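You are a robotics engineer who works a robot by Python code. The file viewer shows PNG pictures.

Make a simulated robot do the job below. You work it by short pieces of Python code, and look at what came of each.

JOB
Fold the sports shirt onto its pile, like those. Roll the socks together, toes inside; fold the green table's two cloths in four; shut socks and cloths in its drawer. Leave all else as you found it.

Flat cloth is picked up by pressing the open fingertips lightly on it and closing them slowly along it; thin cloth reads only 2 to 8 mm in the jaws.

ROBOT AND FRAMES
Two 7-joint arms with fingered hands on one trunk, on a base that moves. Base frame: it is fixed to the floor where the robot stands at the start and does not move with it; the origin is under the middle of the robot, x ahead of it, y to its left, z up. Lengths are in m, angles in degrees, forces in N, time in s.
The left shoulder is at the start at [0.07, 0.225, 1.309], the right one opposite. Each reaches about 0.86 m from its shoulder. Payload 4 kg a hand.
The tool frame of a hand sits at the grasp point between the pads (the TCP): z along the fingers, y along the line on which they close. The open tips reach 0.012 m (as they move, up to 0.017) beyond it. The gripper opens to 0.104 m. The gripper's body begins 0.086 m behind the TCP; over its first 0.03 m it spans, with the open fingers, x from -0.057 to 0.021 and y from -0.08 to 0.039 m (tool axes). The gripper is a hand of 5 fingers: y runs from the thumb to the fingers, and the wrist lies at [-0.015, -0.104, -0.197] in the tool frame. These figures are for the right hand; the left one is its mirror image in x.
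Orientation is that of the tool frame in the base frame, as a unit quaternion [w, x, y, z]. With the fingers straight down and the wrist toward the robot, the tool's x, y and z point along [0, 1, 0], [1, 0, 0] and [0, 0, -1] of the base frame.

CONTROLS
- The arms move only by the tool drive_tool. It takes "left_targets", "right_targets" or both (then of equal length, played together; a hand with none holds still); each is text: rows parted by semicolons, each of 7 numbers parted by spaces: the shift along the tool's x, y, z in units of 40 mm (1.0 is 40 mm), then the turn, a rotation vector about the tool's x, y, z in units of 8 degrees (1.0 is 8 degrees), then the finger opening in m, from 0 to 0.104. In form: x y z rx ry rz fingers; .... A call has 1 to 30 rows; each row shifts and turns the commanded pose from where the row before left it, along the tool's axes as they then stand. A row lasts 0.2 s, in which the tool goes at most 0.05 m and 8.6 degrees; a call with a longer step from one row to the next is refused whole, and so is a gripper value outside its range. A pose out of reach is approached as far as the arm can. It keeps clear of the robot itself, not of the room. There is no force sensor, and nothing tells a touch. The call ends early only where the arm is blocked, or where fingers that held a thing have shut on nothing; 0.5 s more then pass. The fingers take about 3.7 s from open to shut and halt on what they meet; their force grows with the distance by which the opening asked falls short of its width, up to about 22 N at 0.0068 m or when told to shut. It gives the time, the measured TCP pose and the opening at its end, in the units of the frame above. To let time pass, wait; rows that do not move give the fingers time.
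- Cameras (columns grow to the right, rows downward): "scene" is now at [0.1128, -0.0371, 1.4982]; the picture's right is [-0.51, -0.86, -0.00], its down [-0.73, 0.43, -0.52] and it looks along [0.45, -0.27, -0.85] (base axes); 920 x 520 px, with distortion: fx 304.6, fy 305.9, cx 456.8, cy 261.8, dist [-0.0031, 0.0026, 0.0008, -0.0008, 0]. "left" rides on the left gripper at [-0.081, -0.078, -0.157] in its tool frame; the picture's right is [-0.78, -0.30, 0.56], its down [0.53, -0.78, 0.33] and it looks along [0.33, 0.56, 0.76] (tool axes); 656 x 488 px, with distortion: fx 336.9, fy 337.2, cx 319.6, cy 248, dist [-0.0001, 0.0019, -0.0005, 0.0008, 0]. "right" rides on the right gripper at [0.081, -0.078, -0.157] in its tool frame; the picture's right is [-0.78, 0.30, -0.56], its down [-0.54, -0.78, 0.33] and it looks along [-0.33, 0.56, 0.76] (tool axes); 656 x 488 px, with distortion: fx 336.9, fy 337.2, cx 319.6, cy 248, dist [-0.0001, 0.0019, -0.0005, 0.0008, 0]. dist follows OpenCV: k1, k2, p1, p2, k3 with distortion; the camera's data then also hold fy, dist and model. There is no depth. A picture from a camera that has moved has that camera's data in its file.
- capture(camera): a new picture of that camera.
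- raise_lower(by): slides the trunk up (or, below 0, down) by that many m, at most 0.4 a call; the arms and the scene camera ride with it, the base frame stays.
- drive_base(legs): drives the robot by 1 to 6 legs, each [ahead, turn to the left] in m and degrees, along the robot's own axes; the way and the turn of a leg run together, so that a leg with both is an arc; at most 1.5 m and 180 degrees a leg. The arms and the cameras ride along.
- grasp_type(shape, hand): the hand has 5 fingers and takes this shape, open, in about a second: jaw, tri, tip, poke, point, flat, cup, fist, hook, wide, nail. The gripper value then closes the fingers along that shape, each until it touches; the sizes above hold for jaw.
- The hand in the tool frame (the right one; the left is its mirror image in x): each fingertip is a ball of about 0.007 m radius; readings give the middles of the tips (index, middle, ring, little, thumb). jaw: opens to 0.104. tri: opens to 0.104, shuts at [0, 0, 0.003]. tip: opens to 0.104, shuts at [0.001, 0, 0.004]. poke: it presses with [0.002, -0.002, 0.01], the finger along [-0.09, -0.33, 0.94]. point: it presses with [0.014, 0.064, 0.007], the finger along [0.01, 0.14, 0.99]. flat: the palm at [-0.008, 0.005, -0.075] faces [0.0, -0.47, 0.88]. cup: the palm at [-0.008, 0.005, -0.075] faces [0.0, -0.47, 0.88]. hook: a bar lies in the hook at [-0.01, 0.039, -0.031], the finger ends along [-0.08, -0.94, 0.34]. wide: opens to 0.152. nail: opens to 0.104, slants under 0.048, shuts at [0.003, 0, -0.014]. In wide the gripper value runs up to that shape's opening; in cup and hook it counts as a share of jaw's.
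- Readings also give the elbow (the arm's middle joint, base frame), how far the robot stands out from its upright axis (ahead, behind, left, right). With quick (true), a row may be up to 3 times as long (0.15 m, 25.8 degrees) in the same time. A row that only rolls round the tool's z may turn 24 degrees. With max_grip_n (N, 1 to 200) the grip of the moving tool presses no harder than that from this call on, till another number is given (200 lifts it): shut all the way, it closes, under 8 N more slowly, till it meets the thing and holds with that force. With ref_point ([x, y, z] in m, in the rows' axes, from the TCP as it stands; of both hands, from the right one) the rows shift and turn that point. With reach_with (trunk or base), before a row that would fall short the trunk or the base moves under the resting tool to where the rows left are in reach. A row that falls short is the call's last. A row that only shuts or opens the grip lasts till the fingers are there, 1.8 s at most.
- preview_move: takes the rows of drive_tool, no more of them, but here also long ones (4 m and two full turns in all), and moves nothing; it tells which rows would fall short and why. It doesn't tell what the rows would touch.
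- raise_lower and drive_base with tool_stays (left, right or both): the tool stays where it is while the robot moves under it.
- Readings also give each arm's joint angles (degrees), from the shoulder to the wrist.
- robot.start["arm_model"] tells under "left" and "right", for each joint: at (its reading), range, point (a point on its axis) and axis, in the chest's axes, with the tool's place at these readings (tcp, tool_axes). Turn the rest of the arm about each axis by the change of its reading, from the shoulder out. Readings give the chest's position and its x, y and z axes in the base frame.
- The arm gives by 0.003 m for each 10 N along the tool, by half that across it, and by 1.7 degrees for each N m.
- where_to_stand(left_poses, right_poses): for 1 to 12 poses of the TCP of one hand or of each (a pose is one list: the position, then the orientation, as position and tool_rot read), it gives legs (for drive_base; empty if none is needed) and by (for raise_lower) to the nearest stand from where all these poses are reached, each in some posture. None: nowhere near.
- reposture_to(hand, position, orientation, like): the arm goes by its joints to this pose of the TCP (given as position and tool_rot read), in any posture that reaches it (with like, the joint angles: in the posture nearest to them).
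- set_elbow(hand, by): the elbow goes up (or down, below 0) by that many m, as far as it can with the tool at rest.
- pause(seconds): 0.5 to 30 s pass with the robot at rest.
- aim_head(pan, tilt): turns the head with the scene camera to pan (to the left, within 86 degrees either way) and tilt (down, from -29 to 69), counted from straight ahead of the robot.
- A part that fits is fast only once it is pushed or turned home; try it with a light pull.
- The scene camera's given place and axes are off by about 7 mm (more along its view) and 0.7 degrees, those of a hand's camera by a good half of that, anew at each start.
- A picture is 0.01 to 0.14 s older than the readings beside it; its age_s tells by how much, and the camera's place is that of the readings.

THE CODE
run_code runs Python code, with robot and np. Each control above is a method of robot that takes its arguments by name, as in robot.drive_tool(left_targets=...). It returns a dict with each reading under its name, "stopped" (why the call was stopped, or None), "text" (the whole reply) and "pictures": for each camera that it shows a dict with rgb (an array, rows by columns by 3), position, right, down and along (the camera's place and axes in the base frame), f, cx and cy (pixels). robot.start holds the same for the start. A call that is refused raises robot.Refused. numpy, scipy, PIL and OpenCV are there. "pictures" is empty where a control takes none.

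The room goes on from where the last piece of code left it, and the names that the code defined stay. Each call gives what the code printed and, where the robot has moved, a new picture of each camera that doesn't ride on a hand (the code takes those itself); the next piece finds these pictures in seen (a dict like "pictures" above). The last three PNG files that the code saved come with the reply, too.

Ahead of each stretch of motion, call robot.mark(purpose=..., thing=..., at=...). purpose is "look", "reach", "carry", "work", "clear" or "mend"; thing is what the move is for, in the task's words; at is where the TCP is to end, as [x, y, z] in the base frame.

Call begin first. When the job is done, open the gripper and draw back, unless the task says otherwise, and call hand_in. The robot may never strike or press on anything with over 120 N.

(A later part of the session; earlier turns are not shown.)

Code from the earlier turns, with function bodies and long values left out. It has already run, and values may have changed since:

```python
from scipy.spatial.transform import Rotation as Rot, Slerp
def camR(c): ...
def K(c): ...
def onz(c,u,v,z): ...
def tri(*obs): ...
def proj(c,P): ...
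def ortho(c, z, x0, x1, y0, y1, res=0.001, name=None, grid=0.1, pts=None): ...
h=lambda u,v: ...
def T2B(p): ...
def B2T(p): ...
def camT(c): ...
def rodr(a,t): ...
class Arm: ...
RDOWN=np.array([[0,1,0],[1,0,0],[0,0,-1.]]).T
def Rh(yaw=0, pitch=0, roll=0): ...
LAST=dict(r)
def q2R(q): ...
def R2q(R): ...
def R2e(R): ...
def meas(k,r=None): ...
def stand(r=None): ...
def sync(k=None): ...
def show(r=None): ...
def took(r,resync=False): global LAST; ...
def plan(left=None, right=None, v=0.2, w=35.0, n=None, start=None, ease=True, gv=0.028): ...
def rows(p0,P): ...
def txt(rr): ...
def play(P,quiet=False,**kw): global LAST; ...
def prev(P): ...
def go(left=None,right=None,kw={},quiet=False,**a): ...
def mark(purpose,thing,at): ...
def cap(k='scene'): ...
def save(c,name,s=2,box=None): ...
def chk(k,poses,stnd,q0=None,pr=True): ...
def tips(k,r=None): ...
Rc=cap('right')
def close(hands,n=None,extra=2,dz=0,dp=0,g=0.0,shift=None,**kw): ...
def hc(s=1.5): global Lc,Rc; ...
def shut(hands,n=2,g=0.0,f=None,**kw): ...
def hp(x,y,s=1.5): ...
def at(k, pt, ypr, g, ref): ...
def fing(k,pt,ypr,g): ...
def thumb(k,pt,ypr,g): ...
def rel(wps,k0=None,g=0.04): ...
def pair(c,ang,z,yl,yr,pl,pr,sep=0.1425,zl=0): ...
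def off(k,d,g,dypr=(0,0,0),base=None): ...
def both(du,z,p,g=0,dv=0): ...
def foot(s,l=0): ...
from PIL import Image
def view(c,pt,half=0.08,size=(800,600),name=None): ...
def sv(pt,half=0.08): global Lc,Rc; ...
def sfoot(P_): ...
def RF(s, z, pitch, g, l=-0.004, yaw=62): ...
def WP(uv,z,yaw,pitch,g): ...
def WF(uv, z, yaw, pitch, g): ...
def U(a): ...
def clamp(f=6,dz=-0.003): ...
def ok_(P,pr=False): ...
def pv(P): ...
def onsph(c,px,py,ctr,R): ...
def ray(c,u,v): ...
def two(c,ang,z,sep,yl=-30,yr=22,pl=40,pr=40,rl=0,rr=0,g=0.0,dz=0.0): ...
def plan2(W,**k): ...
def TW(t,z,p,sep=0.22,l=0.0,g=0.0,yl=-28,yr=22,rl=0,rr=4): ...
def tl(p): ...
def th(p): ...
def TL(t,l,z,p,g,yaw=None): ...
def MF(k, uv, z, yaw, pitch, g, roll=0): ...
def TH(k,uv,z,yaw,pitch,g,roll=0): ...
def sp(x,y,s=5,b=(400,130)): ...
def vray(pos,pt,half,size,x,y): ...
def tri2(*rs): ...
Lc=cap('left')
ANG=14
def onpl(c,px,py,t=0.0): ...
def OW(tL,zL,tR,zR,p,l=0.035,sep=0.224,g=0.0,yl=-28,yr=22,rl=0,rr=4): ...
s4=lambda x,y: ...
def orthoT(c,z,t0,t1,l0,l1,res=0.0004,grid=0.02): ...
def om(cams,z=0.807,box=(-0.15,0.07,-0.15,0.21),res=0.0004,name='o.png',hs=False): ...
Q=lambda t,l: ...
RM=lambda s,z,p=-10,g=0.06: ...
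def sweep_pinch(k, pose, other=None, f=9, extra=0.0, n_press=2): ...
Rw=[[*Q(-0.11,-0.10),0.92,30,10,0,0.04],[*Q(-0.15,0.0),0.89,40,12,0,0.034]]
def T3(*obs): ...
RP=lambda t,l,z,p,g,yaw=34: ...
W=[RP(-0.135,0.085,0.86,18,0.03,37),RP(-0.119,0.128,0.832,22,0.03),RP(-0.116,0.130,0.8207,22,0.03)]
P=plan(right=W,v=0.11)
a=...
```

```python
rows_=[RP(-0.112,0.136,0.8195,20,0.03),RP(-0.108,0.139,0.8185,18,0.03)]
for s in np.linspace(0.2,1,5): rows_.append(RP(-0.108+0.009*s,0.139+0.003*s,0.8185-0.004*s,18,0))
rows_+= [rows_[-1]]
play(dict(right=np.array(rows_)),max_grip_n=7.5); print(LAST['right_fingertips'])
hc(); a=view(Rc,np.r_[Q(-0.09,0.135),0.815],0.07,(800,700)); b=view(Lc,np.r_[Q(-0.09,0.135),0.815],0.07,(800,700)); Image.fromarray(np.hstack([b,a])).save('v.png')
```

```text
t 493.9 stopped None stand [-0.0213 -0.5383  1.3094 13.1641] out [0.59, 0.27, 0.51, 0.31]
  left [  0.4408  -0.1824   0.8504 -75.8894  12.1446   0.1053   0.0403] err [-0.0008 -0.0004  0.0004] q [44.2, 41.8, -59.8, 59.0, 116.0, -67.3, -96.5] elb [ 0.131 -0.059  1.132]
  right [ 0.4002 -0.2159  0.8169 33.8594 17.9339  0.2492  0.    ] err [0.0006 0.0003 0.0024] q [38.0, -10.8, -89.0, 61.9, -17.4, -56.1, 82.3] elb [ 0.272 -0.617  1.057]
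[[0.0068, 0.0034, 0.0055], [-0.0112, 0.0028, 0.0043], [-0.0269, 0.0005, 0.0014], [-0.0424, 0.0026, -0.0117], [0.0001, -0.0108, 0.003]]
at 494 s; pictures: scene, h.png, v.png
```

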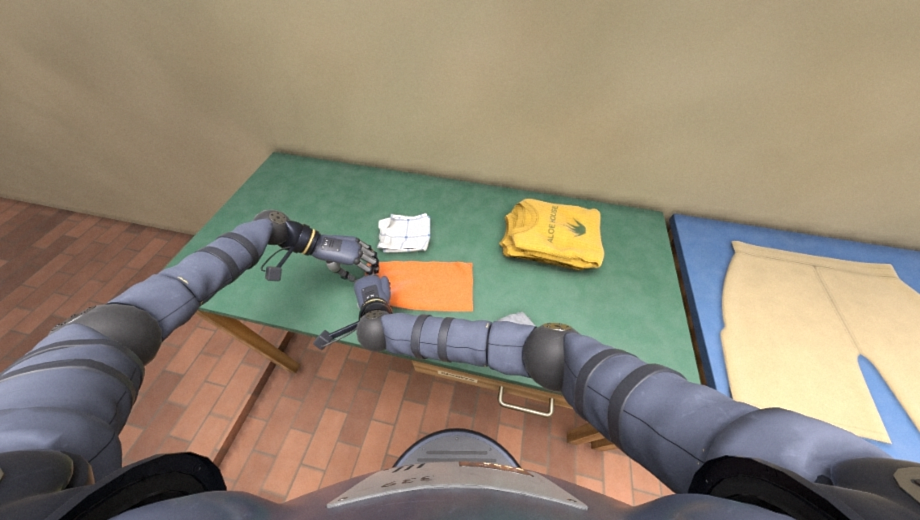

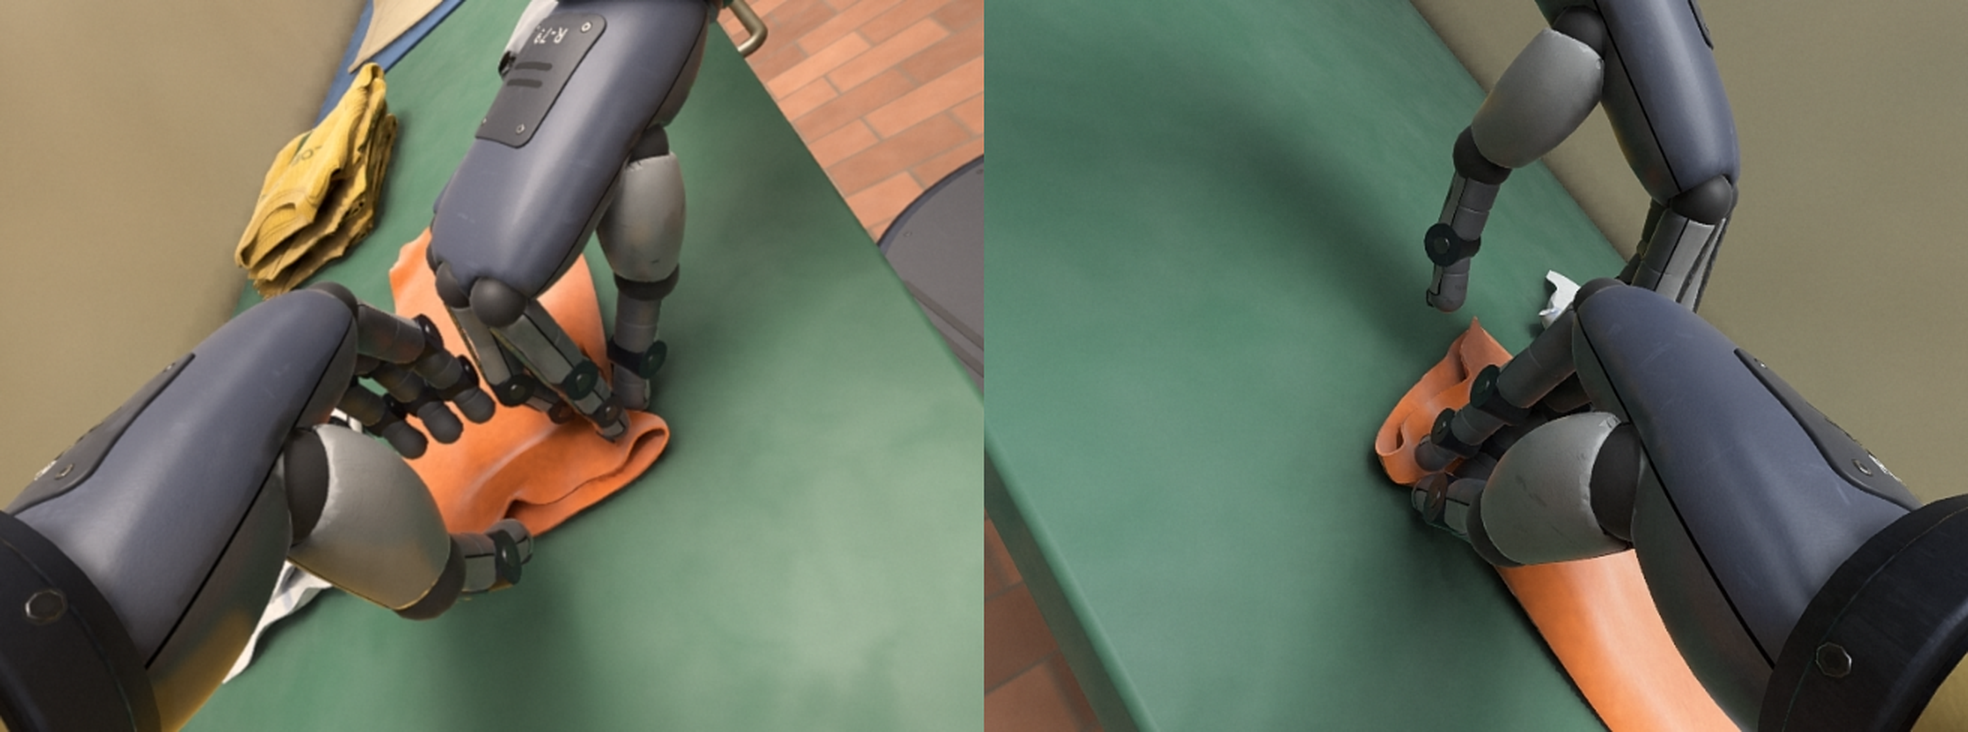

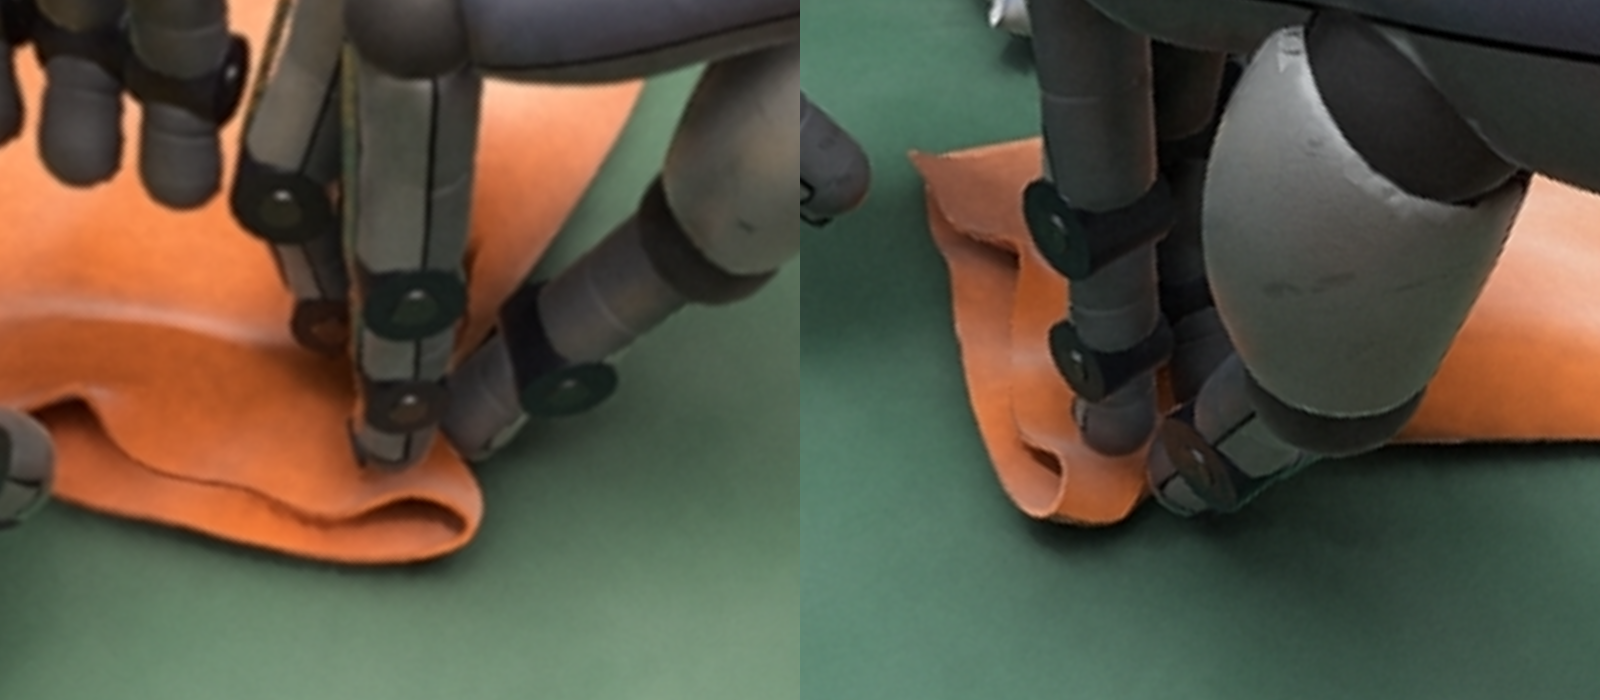

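```python
LM=lambda l,z,p=-6,g=0.04,t=-0.031: MF('left',Q(t,l),z,ANG-90,p,g)
Rh0=RP(-0.108,0.140,0.8175,20,0)
Wl=[LM(0.108,0.835,0),LM(0.110,0.8145),LM(0.145,0.8130),LM(0.176,0.8135),TH('left',Q(-0.048,0.225),0.830,ANG-90,14,0.04),TH('left',Q(-0.052,0.222),0.814,ANG-90,28,0.04)]
Wr=[Rh0,Rh0,Rh0,Rh0,RP(-0.109,0.140,0.84,30,0),RP(-0.106,0.138,0.862,38,0)]
chk('left',Wl[-3:],stand())
P=plan(left=Wl,right=Wr,v=0.07,w=30); print(len(P['left']))
if pv(P):
    mark('work','orange cloth',Wl[-1]); play(P); print(LAST['right_fingertips'])
    hc(); a=view(Rc,np.r_[Q(-0.06,0.16),0.825],0.09,(800,700)); b=view(Lc,np.r_[Q(-0.06,0.16),0.825],0.09,(800,700)); Image.fromarray(np.hstack([b,a])).save('v.png')
```

```text
left [  0.4403  -0.1437   0.8203 -76.      -6.       0.    ] err 0.000 0.0 d 0.576 [ 45.  39. -60.  59.  94. -67. -86.] elb [ 0.14 -0.07  1.13]
left [  0.4354  -0.149    0.8397 -76.      14.       0.    ] err 0.000 0.0 d 0.599 [  38.   36.  -39.   49.  103.  -79. -102.] elb [ 0.13 -0.08  1.1 ]
left [  0.4315  -0.1498   0.8298 -76.      28.       0.    ] err 0.000 0.0 d 0.635 [  42.   27.  -26.   23.  102.  -93. -120.] elb [ 0.17 -0.12  1.1 ]
17
t 497.9 stopped None stand [-0.0209 -0.5378  1.3097 13.1641] out [0.59, 0.27, 0.52, 0.31]
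  left [  0.4313  -0.1504   0.8299 -75.8629  28.0116  -0.0143   0.0405] err [-0.0001 -0.0006  0.0001] q [45.2, 31.4, -52.3, 24.6, 126.8, -87.3, -121.1] elb [ 0.168 -0.1    1.114]
  right [ 0.3942 -0.2209  0.8623 33.8903 38.0368  0.1045  0.    ] err [0.0004 0.0008 0.0003] q [33.4, -6.4, -92.1, 69.8, -45.2, -61.1, 96.5] elb [ 0.26  -0.646  1.037]
[[0.0059, 0.0043, 0.0054], [-0.0112, 0.0036, 0.0052], [-0.0269, 0.0005, 0.0014], [-0.0424, 0.0026, -0.0117], [0.0001, -0.0084, 0.004]]
at 498 s; pictures: scene, h.png, v.png
```

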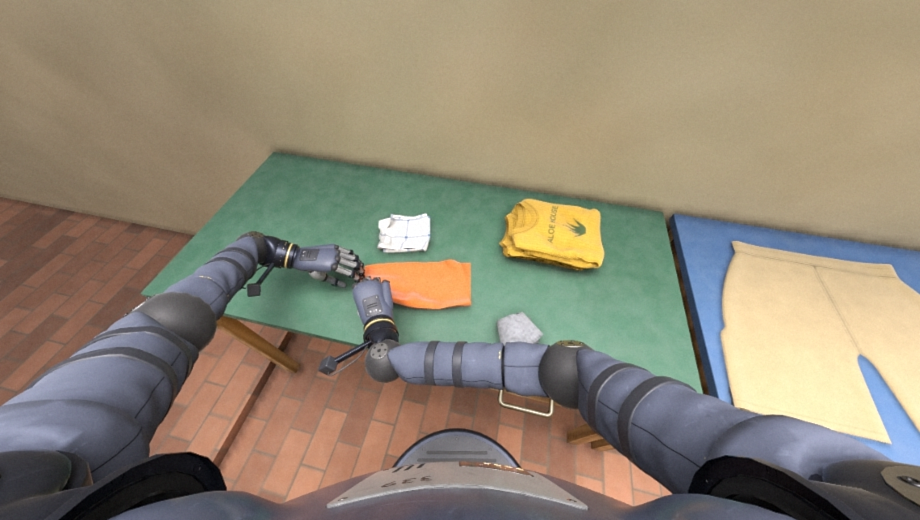

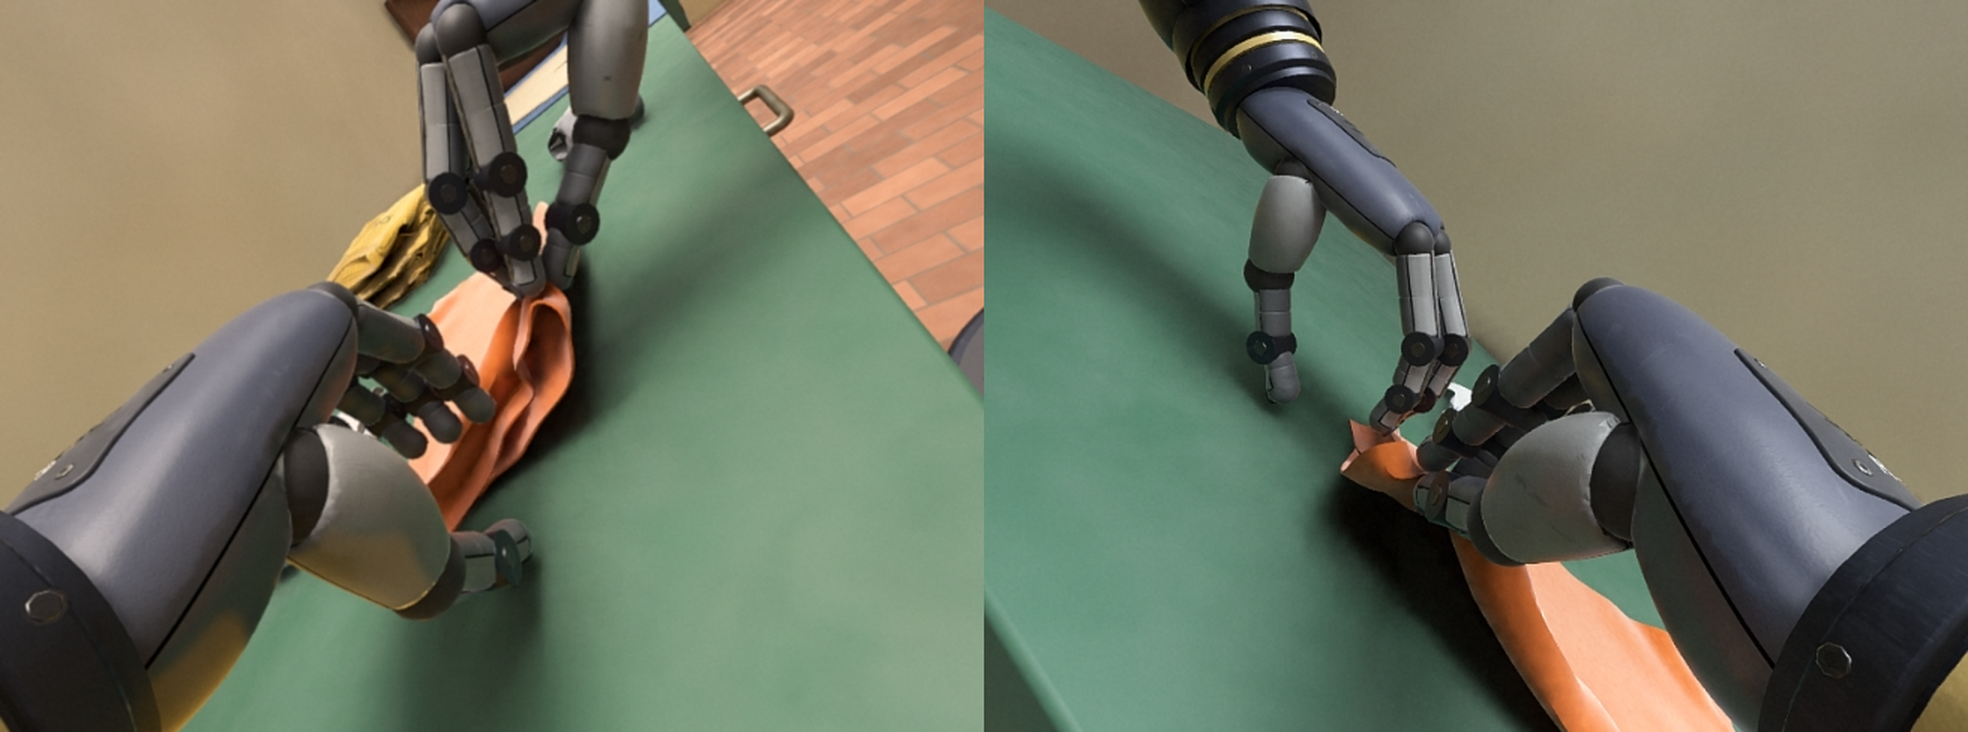

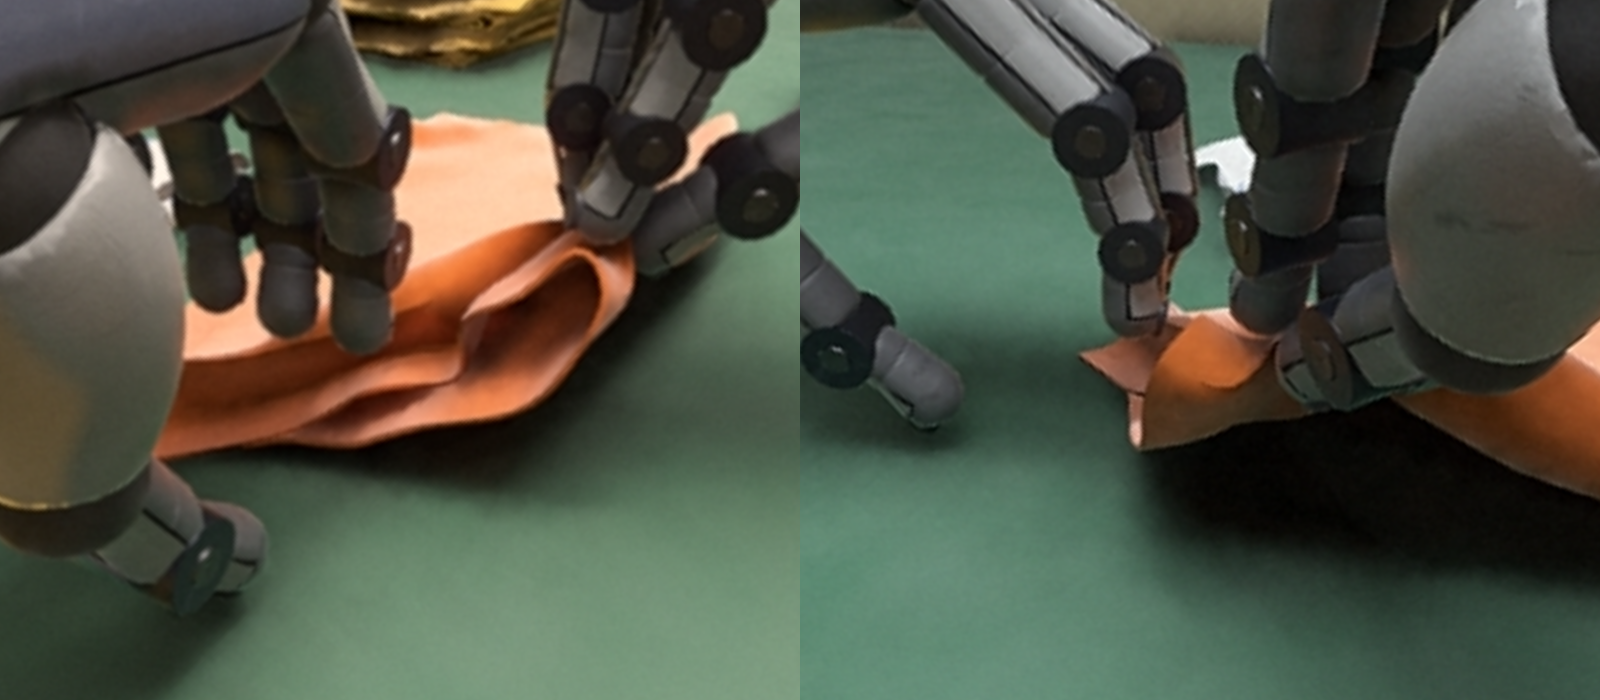

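```python
pt=np.r_[Q(-0.06,0.16),0.825]
def onl(r,l):
    o,d=r; n=np.r_[U(ANG+90),0]; p0=np.r_[Q(0,l),0]; q=o+d*((p0-o)@n/(d@n)); return np.r_[tl(q),round(q[2],4)]
def ont(r,t):
    o,d=r; n=np.r_[U(ANG),0]; p0=np.r_[Q(t,0),0]; q=o+d*((p0-o)@n/(d@n)); return np.r_[tl(q),round(q[2],4)]
rr=vray(Rc['position'],pt,0.09,(800,700),338,448); print([ont(rr,t) for t in (-0.10,-0.08,-0.06)])
p,e=tri2(rr,vray(Lc['position'],pt,0.09,(800,700),535,408)); print(tl(p),p[2],e)
for px in [(600,335),(535,408),(450,425),(360,447),(270,442),(465,315),(455,375),(380,385)]:
    print(px,[onl(vray(Lc['position'],pt,0.09,(800,700),*px),l) for l in (0.172,0.18)])
print([np.r_[tl(p),p[2].round(4)] for p in tips('left')]);print([np.r_[tl(p),p[2].round(4)] for p in tips('right')])
```

```text
[array([-0.1   ,  0.172 ,  0.8241]), array([-0.08  ,  0.1733,  0.8116]), array([-0.06  ,  0.1746,  0.7991])]
[-0.0952  0.1716] 0.8229 [0.0016, 0.0016]
(600, 335) [array([-0.1061,  0.172 ,  0.8439]), array([-0.1074,  0.18  ,  0.848 ])]
(535, 408) [array([-0.0946,  0.172 ,  0.8248]), array([-0.0965,  0.18  ,  0.8299])]
(450, 425) [array([-0.0765,  0.172 ,  0.8162]), array([-0.0792,  0.18  ,  0.8217])]
(360, 447) [array([-0.0551,  0.172 ,  0.805 ]), array([-0.0589,  0.18  ,  0.811 ])]
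(270, 442) [array([-0.0317,  0.172 ,  0.8004]), array([-0.0365,  0.18  ,  0.8066])]
(465, 315) [array([-0.079,  0.172,  0.843]), array([-0.0816,  0.18  ,  0.8472])]
(455, 375) [array([-0.0772,  0.172 ,  0.8287]), array([-0.0799,  0.18  ,  0.8336])]
(380, 385) [array([-0.0602,  0.172 ,  0.8225]), array([-0.0637,  0.18  ,  0.8277])]
[array([-0.0583,  0.1724,  0.8388]), array([-0.0415,  0.1725,  0.8388]), array([-0.0248,  0.1743,  0.8421]), array([-0.0094,  0.1786,  0.8542]), array([-0.0521,  0.2208,  0.8142])]
[array([-0.1011,  0.1465,  0.8607]), array([-0.0959,  0.1302,  0.8604]), array([-0.095 ,  0.1138,  0.8615]), array([-0.0958,  0.097 ,  0.8731]), array([-0.1093,  0.1374,  0.854 ])]
at 498 s; pictures: none, as the robot has not moved
```

```python
LT=lambda l,z,p=38,g=0.04,t=-0.056,yaw=-66: TH('left',Q(t,l),z,yaw,p,g)
R1=RP(-0.104,0.138,0.879,40,0)
Wl=[LT(0.208,0.826,34,yaw=-70),LT(0.192,0.8108),LT(0.154,0.8104)]
Wr=[RP(-0.105,0.138,0.872,39,0),R1,R1]
chk('left',Wl,stand())
P=plan(left=Wl,right=Wr,v=0.06,w=25); print(len(P['left']))
if pv(P):
    mark('reach','orange cloth',Wl[-1]); play(P); print(LAST['right_fingertips'])
    hc(); a=view(Rc,np.r_[Q(-0.06,0.16),0.825],0.09,(800,700)); b=view(Lc,np.r_[Q(-0.06,0.16),0.825],0.09,(800,700)); Image.fromarray(np.hstack([b,a])).save('v.png')
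```

```text
left [  0.4327  -0.162    0.8441 -70.      34.       0.    ] err 0.000 0.0 d 0.622 [  34.   30.  -22.   36.  109.  -89. -113.] elb [ 0.13 -0.11  1.08]
left [  0.4374  -0.1757   0.8304 -66.      38.       0.    ] err 0.000 0.0 d 0.625 [  32.   25.  -11.   33.  104.  -89. -115.] elb [ 0.13 -0.13  1.06]
left [  0.4466  -0.2126   0.83   -66.      38.       0.    ] err 0.000 0.0 d 0.613 [  28.   22.   -9.   41.  101.  -85. -110.] elb [ 0.12 -0.15  1.05]
9
t 500.1 stopped None stand [-0.0209 -0.5378  1.3094 13.1641] out [0.59, 0.27, 0.47, 0.31]
  left [  0.446   -0.2133   0.8297 -66.0468  37.9472  -0.0029   0.0405] err [-0.0007 -0.0007 -0.0003] q [34.2, 33.5, -47.6, 41.5, 137.6, -73.8, -116.8] elb [ 0.123 -0.099  1.082]
  right [ 0.3962 -0.221   0.8787 33.9659 39.7848 -0.0598  0.    ] err [ 0.0005  0.0003 -0.0003] q [33.8, -5.6, -91.7, 72.4, -46.1, -62.4, 95.4] elb [ 0.263 -0.649  1.038]
[[0.0059, 0.0043, 0.0054], [-0.0112, 0.0036, 0.0052], [-0.0269, 0.0005, 0.0014], [-0.0424, 0.0026, -0.0117], [0.0001, -0.0084, 0.004]]
at 500 s; pictures: scene, h.png, v.png
```

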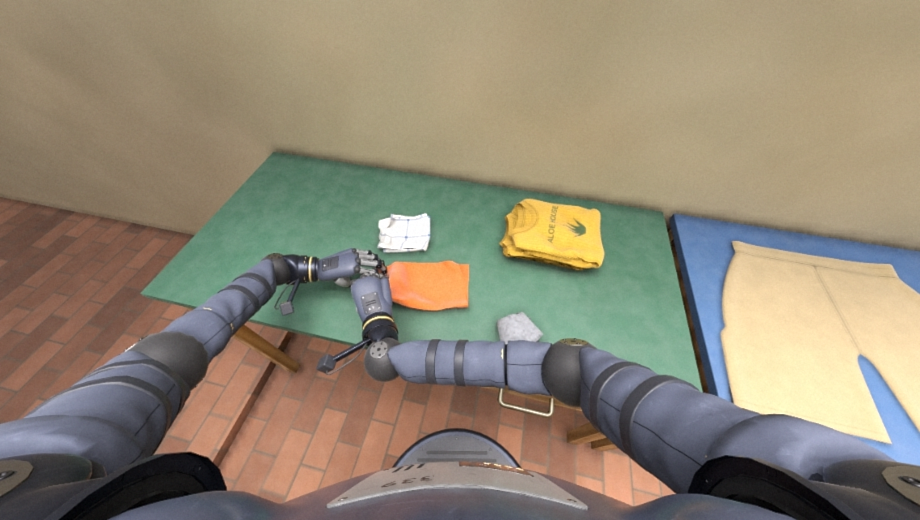

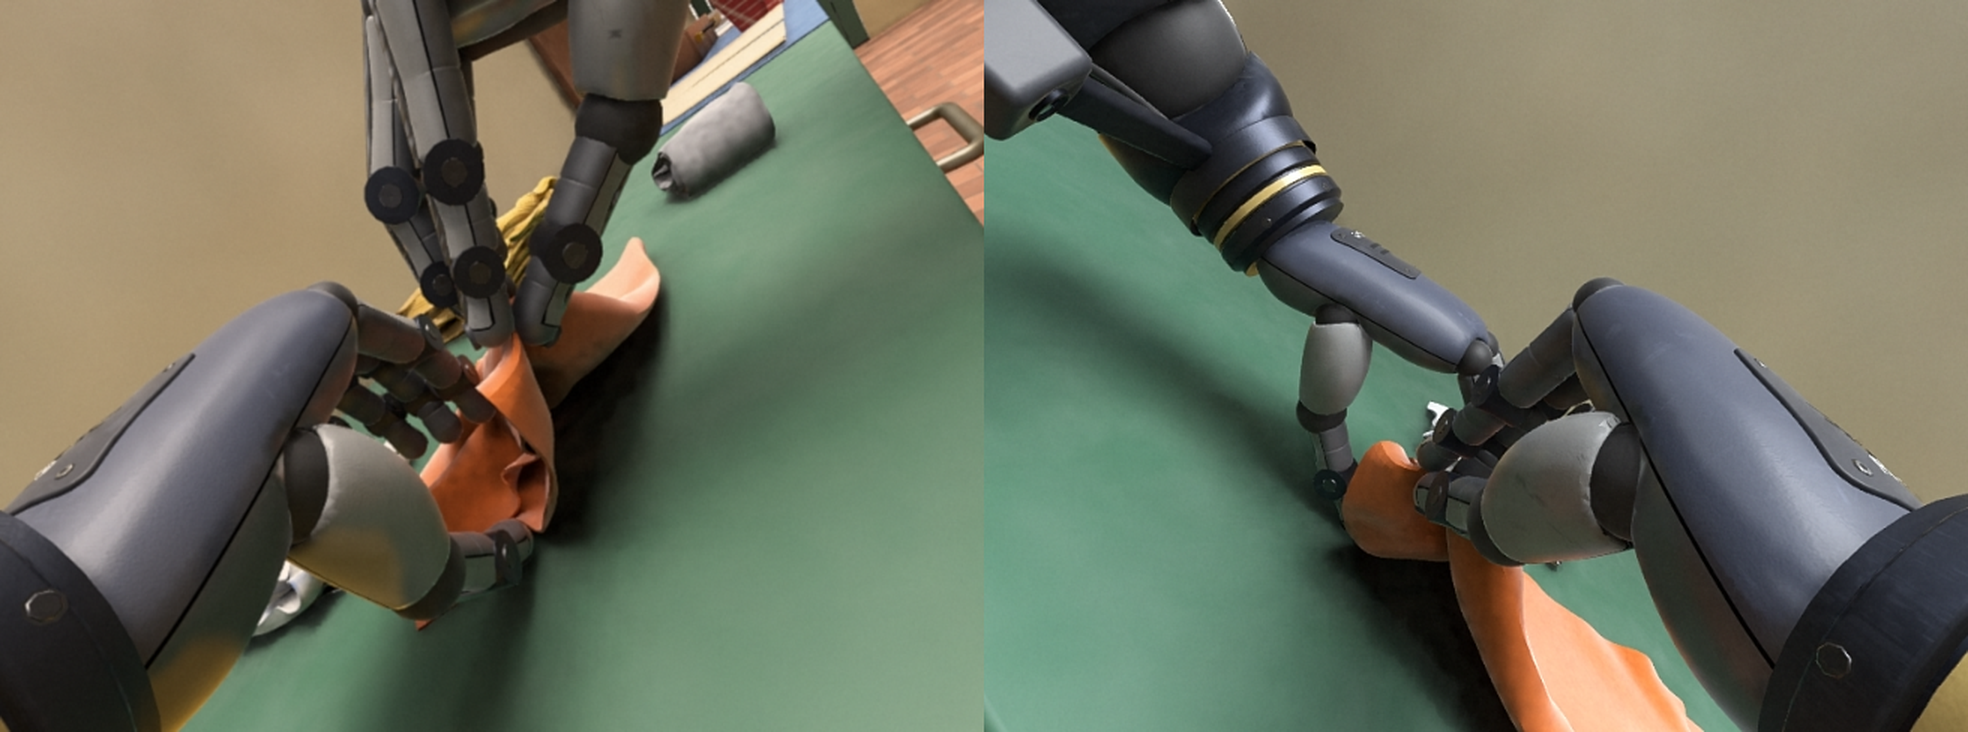

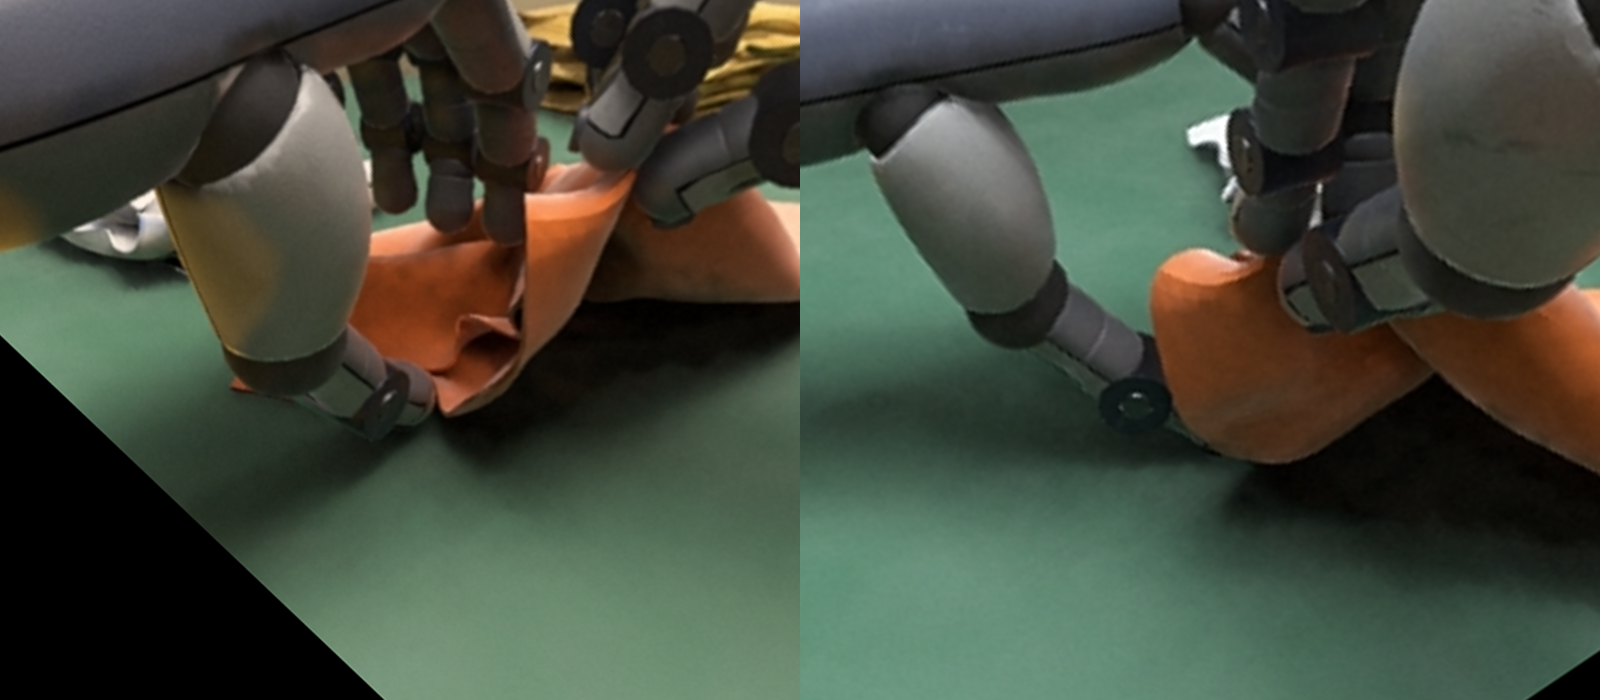

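```python
def eul(Rm):
    a=Rot.from_matrix(Rm@RDOWN.T).as_euler('ZYX',degrees=True); return [a[0],-a[1],a[2]]
def ori(az,el,tw):
    # fingers point at azimuth az, el below the horizontal; tw=0: fingers side up; tw>0: fingers side turned to the left
    z=np.r_[np.cos(np.radians(el))*U(az),-np.sin(np.radians(el))]; up=np.r_[np.sin(np.radians(el))*U(az),np.cos(np.radians(el))]; lf=np.r_[U(az+90),0]
    y=np.cos(np.radians(tw))*up+np.sin(np.radians(tw))*lf; return eul(np.c_[np.cross(y,z),y,z])
print(np.round(ori(-66,52,0),1),np.round(ori(-66,32,60),1))
Wl=[[*Q(-0.055,0.175),0.838,*ori(-66,50,5),0.04],[*Q(-0.065,0.205),0.858,*ori(-66,42,30),0.04],[*Q(-0.08,0.205),0.875,*ori(-66,32,60),0.04]]
Wr=[RP(-0.103,0.136,0.885,40,0),RP(-0.099,0.125,0.912,42,0),RP(-0.095,0.112,0.938,44,0)]
chk('left',Wl,stand());chk('right',Wr,stand())
P=plan(left=Wl,right=Wr,v=0.09,w=35); print(len(P['left']))
if pv(P):
    mark('mend','orange cloth',Wl[-1]); play(P); print(LAST['right_fingertips'])
    pt=np.r_[Q(-0.08,0.14),0.865]
    hc(); a=view(Rc,pt,0.10,(800,800)); b=view(Lc,pt,0.10,(800,800)); Image.fromarray(np.hstack([b,a])).save('v.png')
    S=cap('scene'); save(S,'s.png',5,box=(320,200,560,380))
```

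```text
[-66.  38.   0.] [  7.   25.1 -54.2]
left [  0.4343  -0.1735   0.838  -59.4846  39.8173  -4.1827] err 0.000 0.0 d 0.619 [  28.   27.  -13.   38.  110.  -86. -109.] elb [ 0.12 -0.12  1.06]
left [  0.4173  -0.1468   0.858  -25.2112  40.0595 -29.0437] err 0.000 0.0 d 0.596 [ 16.  25.   7.  51. 106. -81. -84.] elb [ 0.06 -0.14  1.03]
left [  0.4028  -0.1504   0.875    6.9886  25.0889 -54.1882] err 0.000 0.0 d 0.550 [  3.  19.  18.  69. 101. -69. -50.] elb [ 0.01 -0.18  1.  ]
right [ 0.3972 -0.223   0.885  34.     40.      0.    ] err 0.000 0.0 d 0.535 [ 25.  -6. -80.  74. -54. -56.  88.] elb [ 0.23 -0.66  1.02]
right [ 0.4037 -0.2327  0.912  34.     42.      0.    ] err 0.000 0.0 d 0.515 [ 23.  -4. -76.  80. -55. -55.  83.] elb [ 0.22 -0.67  1.01]
right [ 0.4107 -0.2443  0.938  34.     44.      0.    ] err 0.000 0.0 d 0.496 [ 23.  -1. -74.  86. -55. -55.  79.] elb [ 0.22 -0.69  1.01]
13
t 503.3 stopped None stand [-0.0207 -0.5381  1.3097 13.1641] out [0.56, 0.27, 0.52, 0.31]
  left [  0.4023  -0.1506   0.8748   7.3433  24.9492 -54.5261   0.0405] err [-0.0005 -0.0002 -0.0002] q [2.5, 40.1, -14.3, 69.1, 139.8, -49.9, -62.9] elb [-0.022 -0.093  1.055]
  right [ 0.411  -0.2434  0.9379 34.2002 43.9906 -0.1804  0.    ] err [ 0.0003  0.0009 -0.0001] q [36.3, 0.5, -89.7, 85.6, -45.4, -65.7, 90.0] elb [ 0.285 -0.681  1.044]
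[[0.0059, 0.0043, 0.0054], [-0.0112, 0.0036, 0.0052], [-0.0269, 0.0005, 0.0014], [-0.0424, 0.0026, -0.0117], [0.0001, -0.0084, 0.004]]
at 503 s; pictures: scene, h.png, v.png, s.png
```

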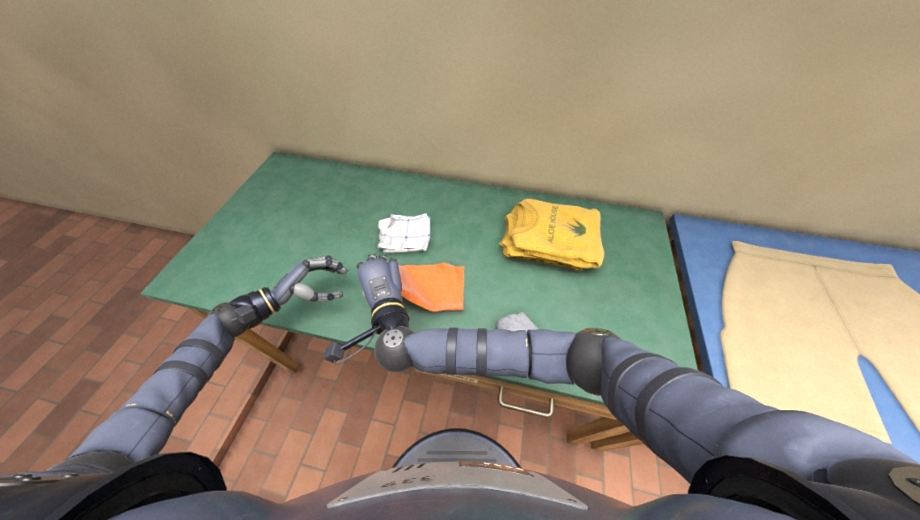

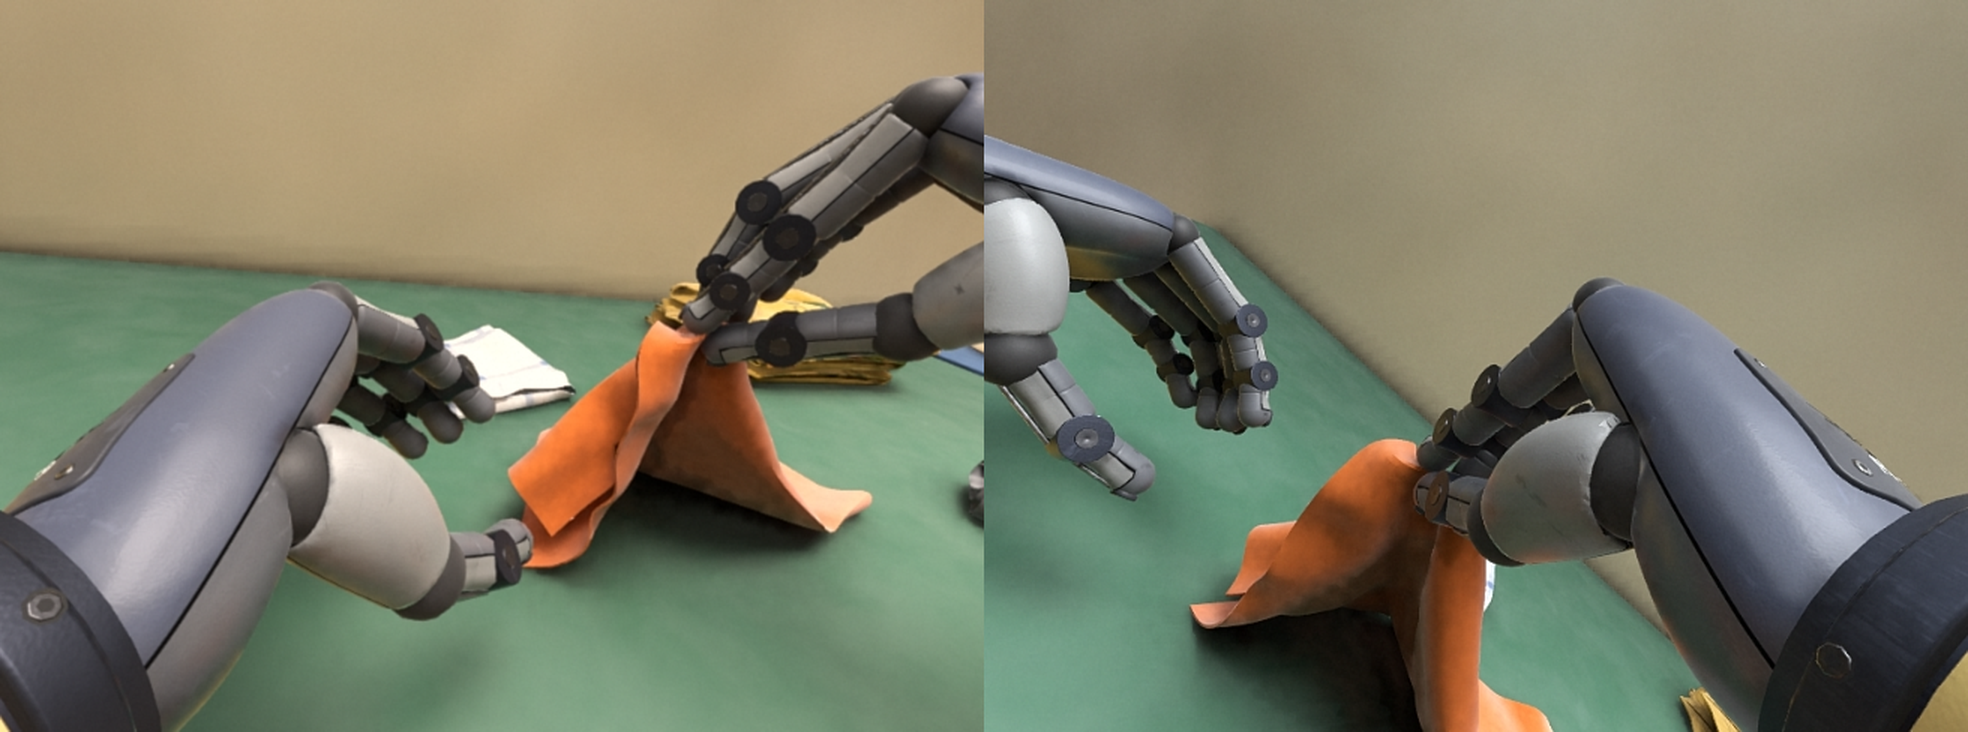

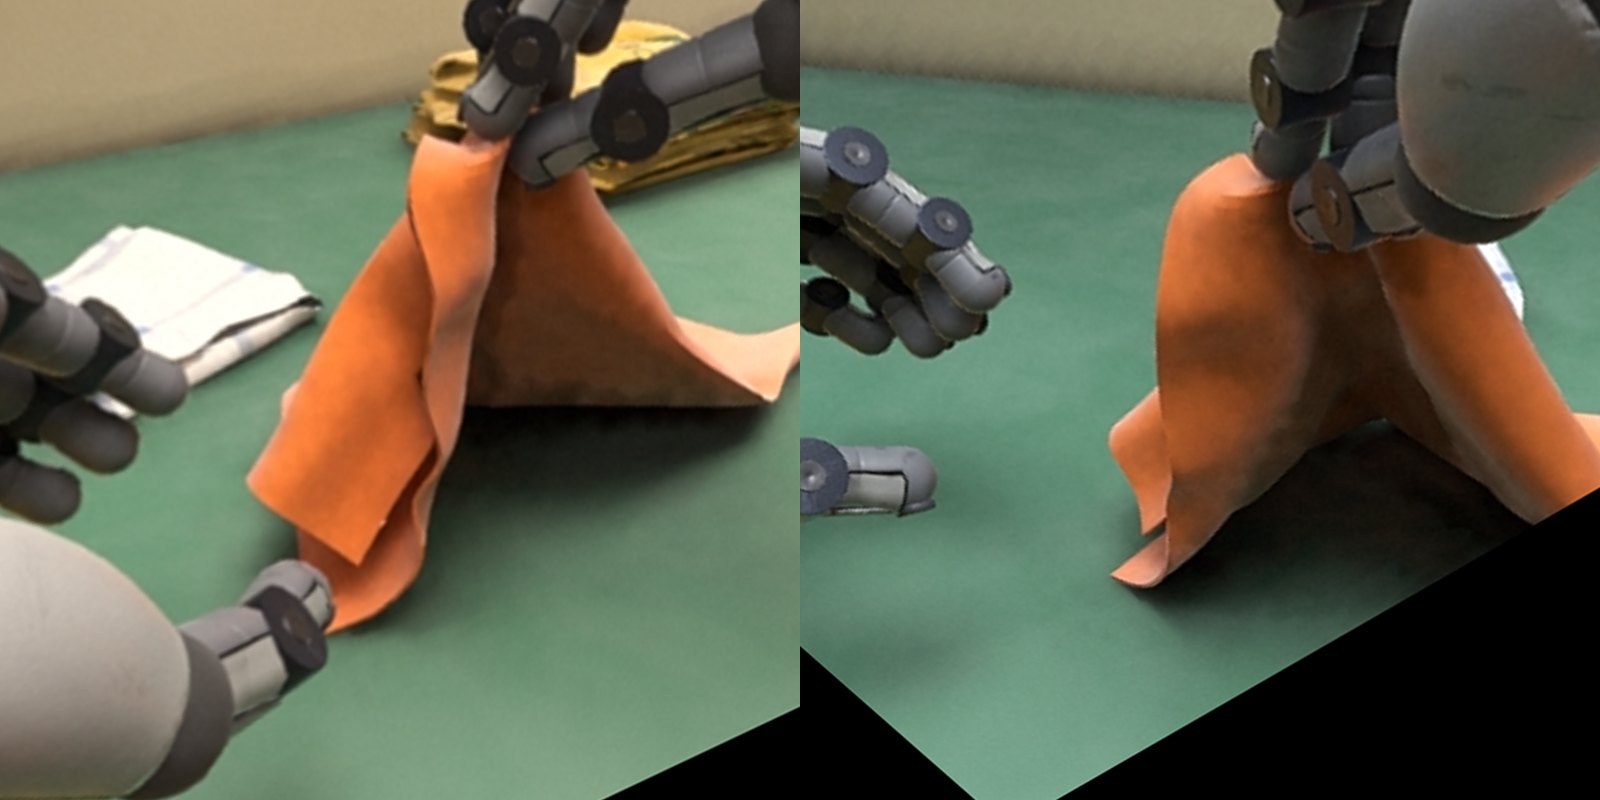

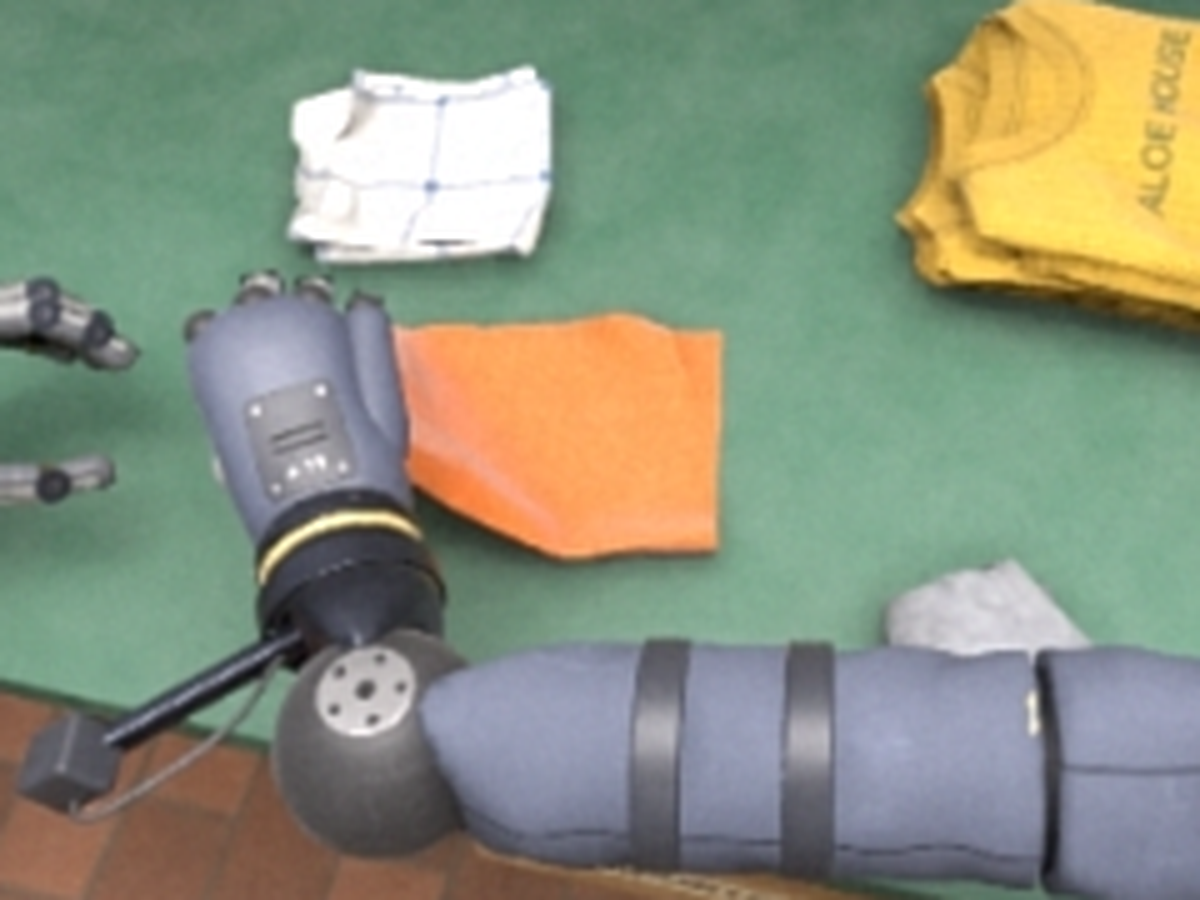

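```python
VL=lambda x,y: vray(Lc['position'],pt,0.10,(800,800),x,y); VR=lambda x,y: vray(Rc['position'],pt,0.10,(800,800),x-800,y)
def T2(a,b):
    p,e=tri2(a,b); return np.r_[tl(p),p[2]],e
print('cams',tl(Lc['position']),Lc['position'][2],tl(Rc['position']),Rc['position'][2])
print('top corner',T2(VL(358,565),VR(1145,533)))
print('top bump',T2(VL(247,483),VR(1110,432)))
print('bottom corner',T3(hp(522,566),hp(1190,605)))
# left-view edge points against the right view's outline
outl=[(1215,170),(1180,195),(1165,240),(1157,300),(1158,360),(1160,410),(1168,470),(1168,540)]
for px in [(425,137),(410,205),(432,290),(423,378),(438,450),(415,510),(420,560)]:
    o,d=VL(*px); best=[]
    for q in np.array([np.array(outl[i])+(np.array(outl[i+1])-outl[i])*s for i in range(len(outl)-1) for s in np.linspace(0,1,12)]):
        p,e=tri2((o,d),VR(*q)); best.append((e[0],p))
    e,p=min(best,key=lambda x:x[0]); print(px,np.r_[tl(p),p[2]],e)
om([S],z=0.805,res=0.0004)
```

```text
cams [-0.207   0.3008] 0.9837999999999999 [-0.2776  0.1322] 0.9962999999999999
top corner (array([-0.0783,  0.1551,  0.82  ]), [0.0008, 0.0008])
top bump (array([-0.0518,  0.1667,  0.8384]), [0.0034, 0.0034])
bottom corner (array([-0.0753,  0.1659,  0.8014]), [0.0013, 0.0013])
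(425, 137) [-0.0848  0.1366  0.9284] 0.0021
(410, 205) [-0.0869  0.1451  0.9179] 0.0002
(432, 290) [-0.0954  0.1485  0.902 ] 0.0002
(423, 378) [-0.0937  0.149   0.8798] 0.0
(438, 450) [-0.0973  0.1474  0.861 ] 0.0
(415, 510) [-0.0909  0.1478  0.8407] 0.0002
(420, 560) [-0.0924  0.1483  0.8273] 0.0015
at 503 s; pictures: o.png
```

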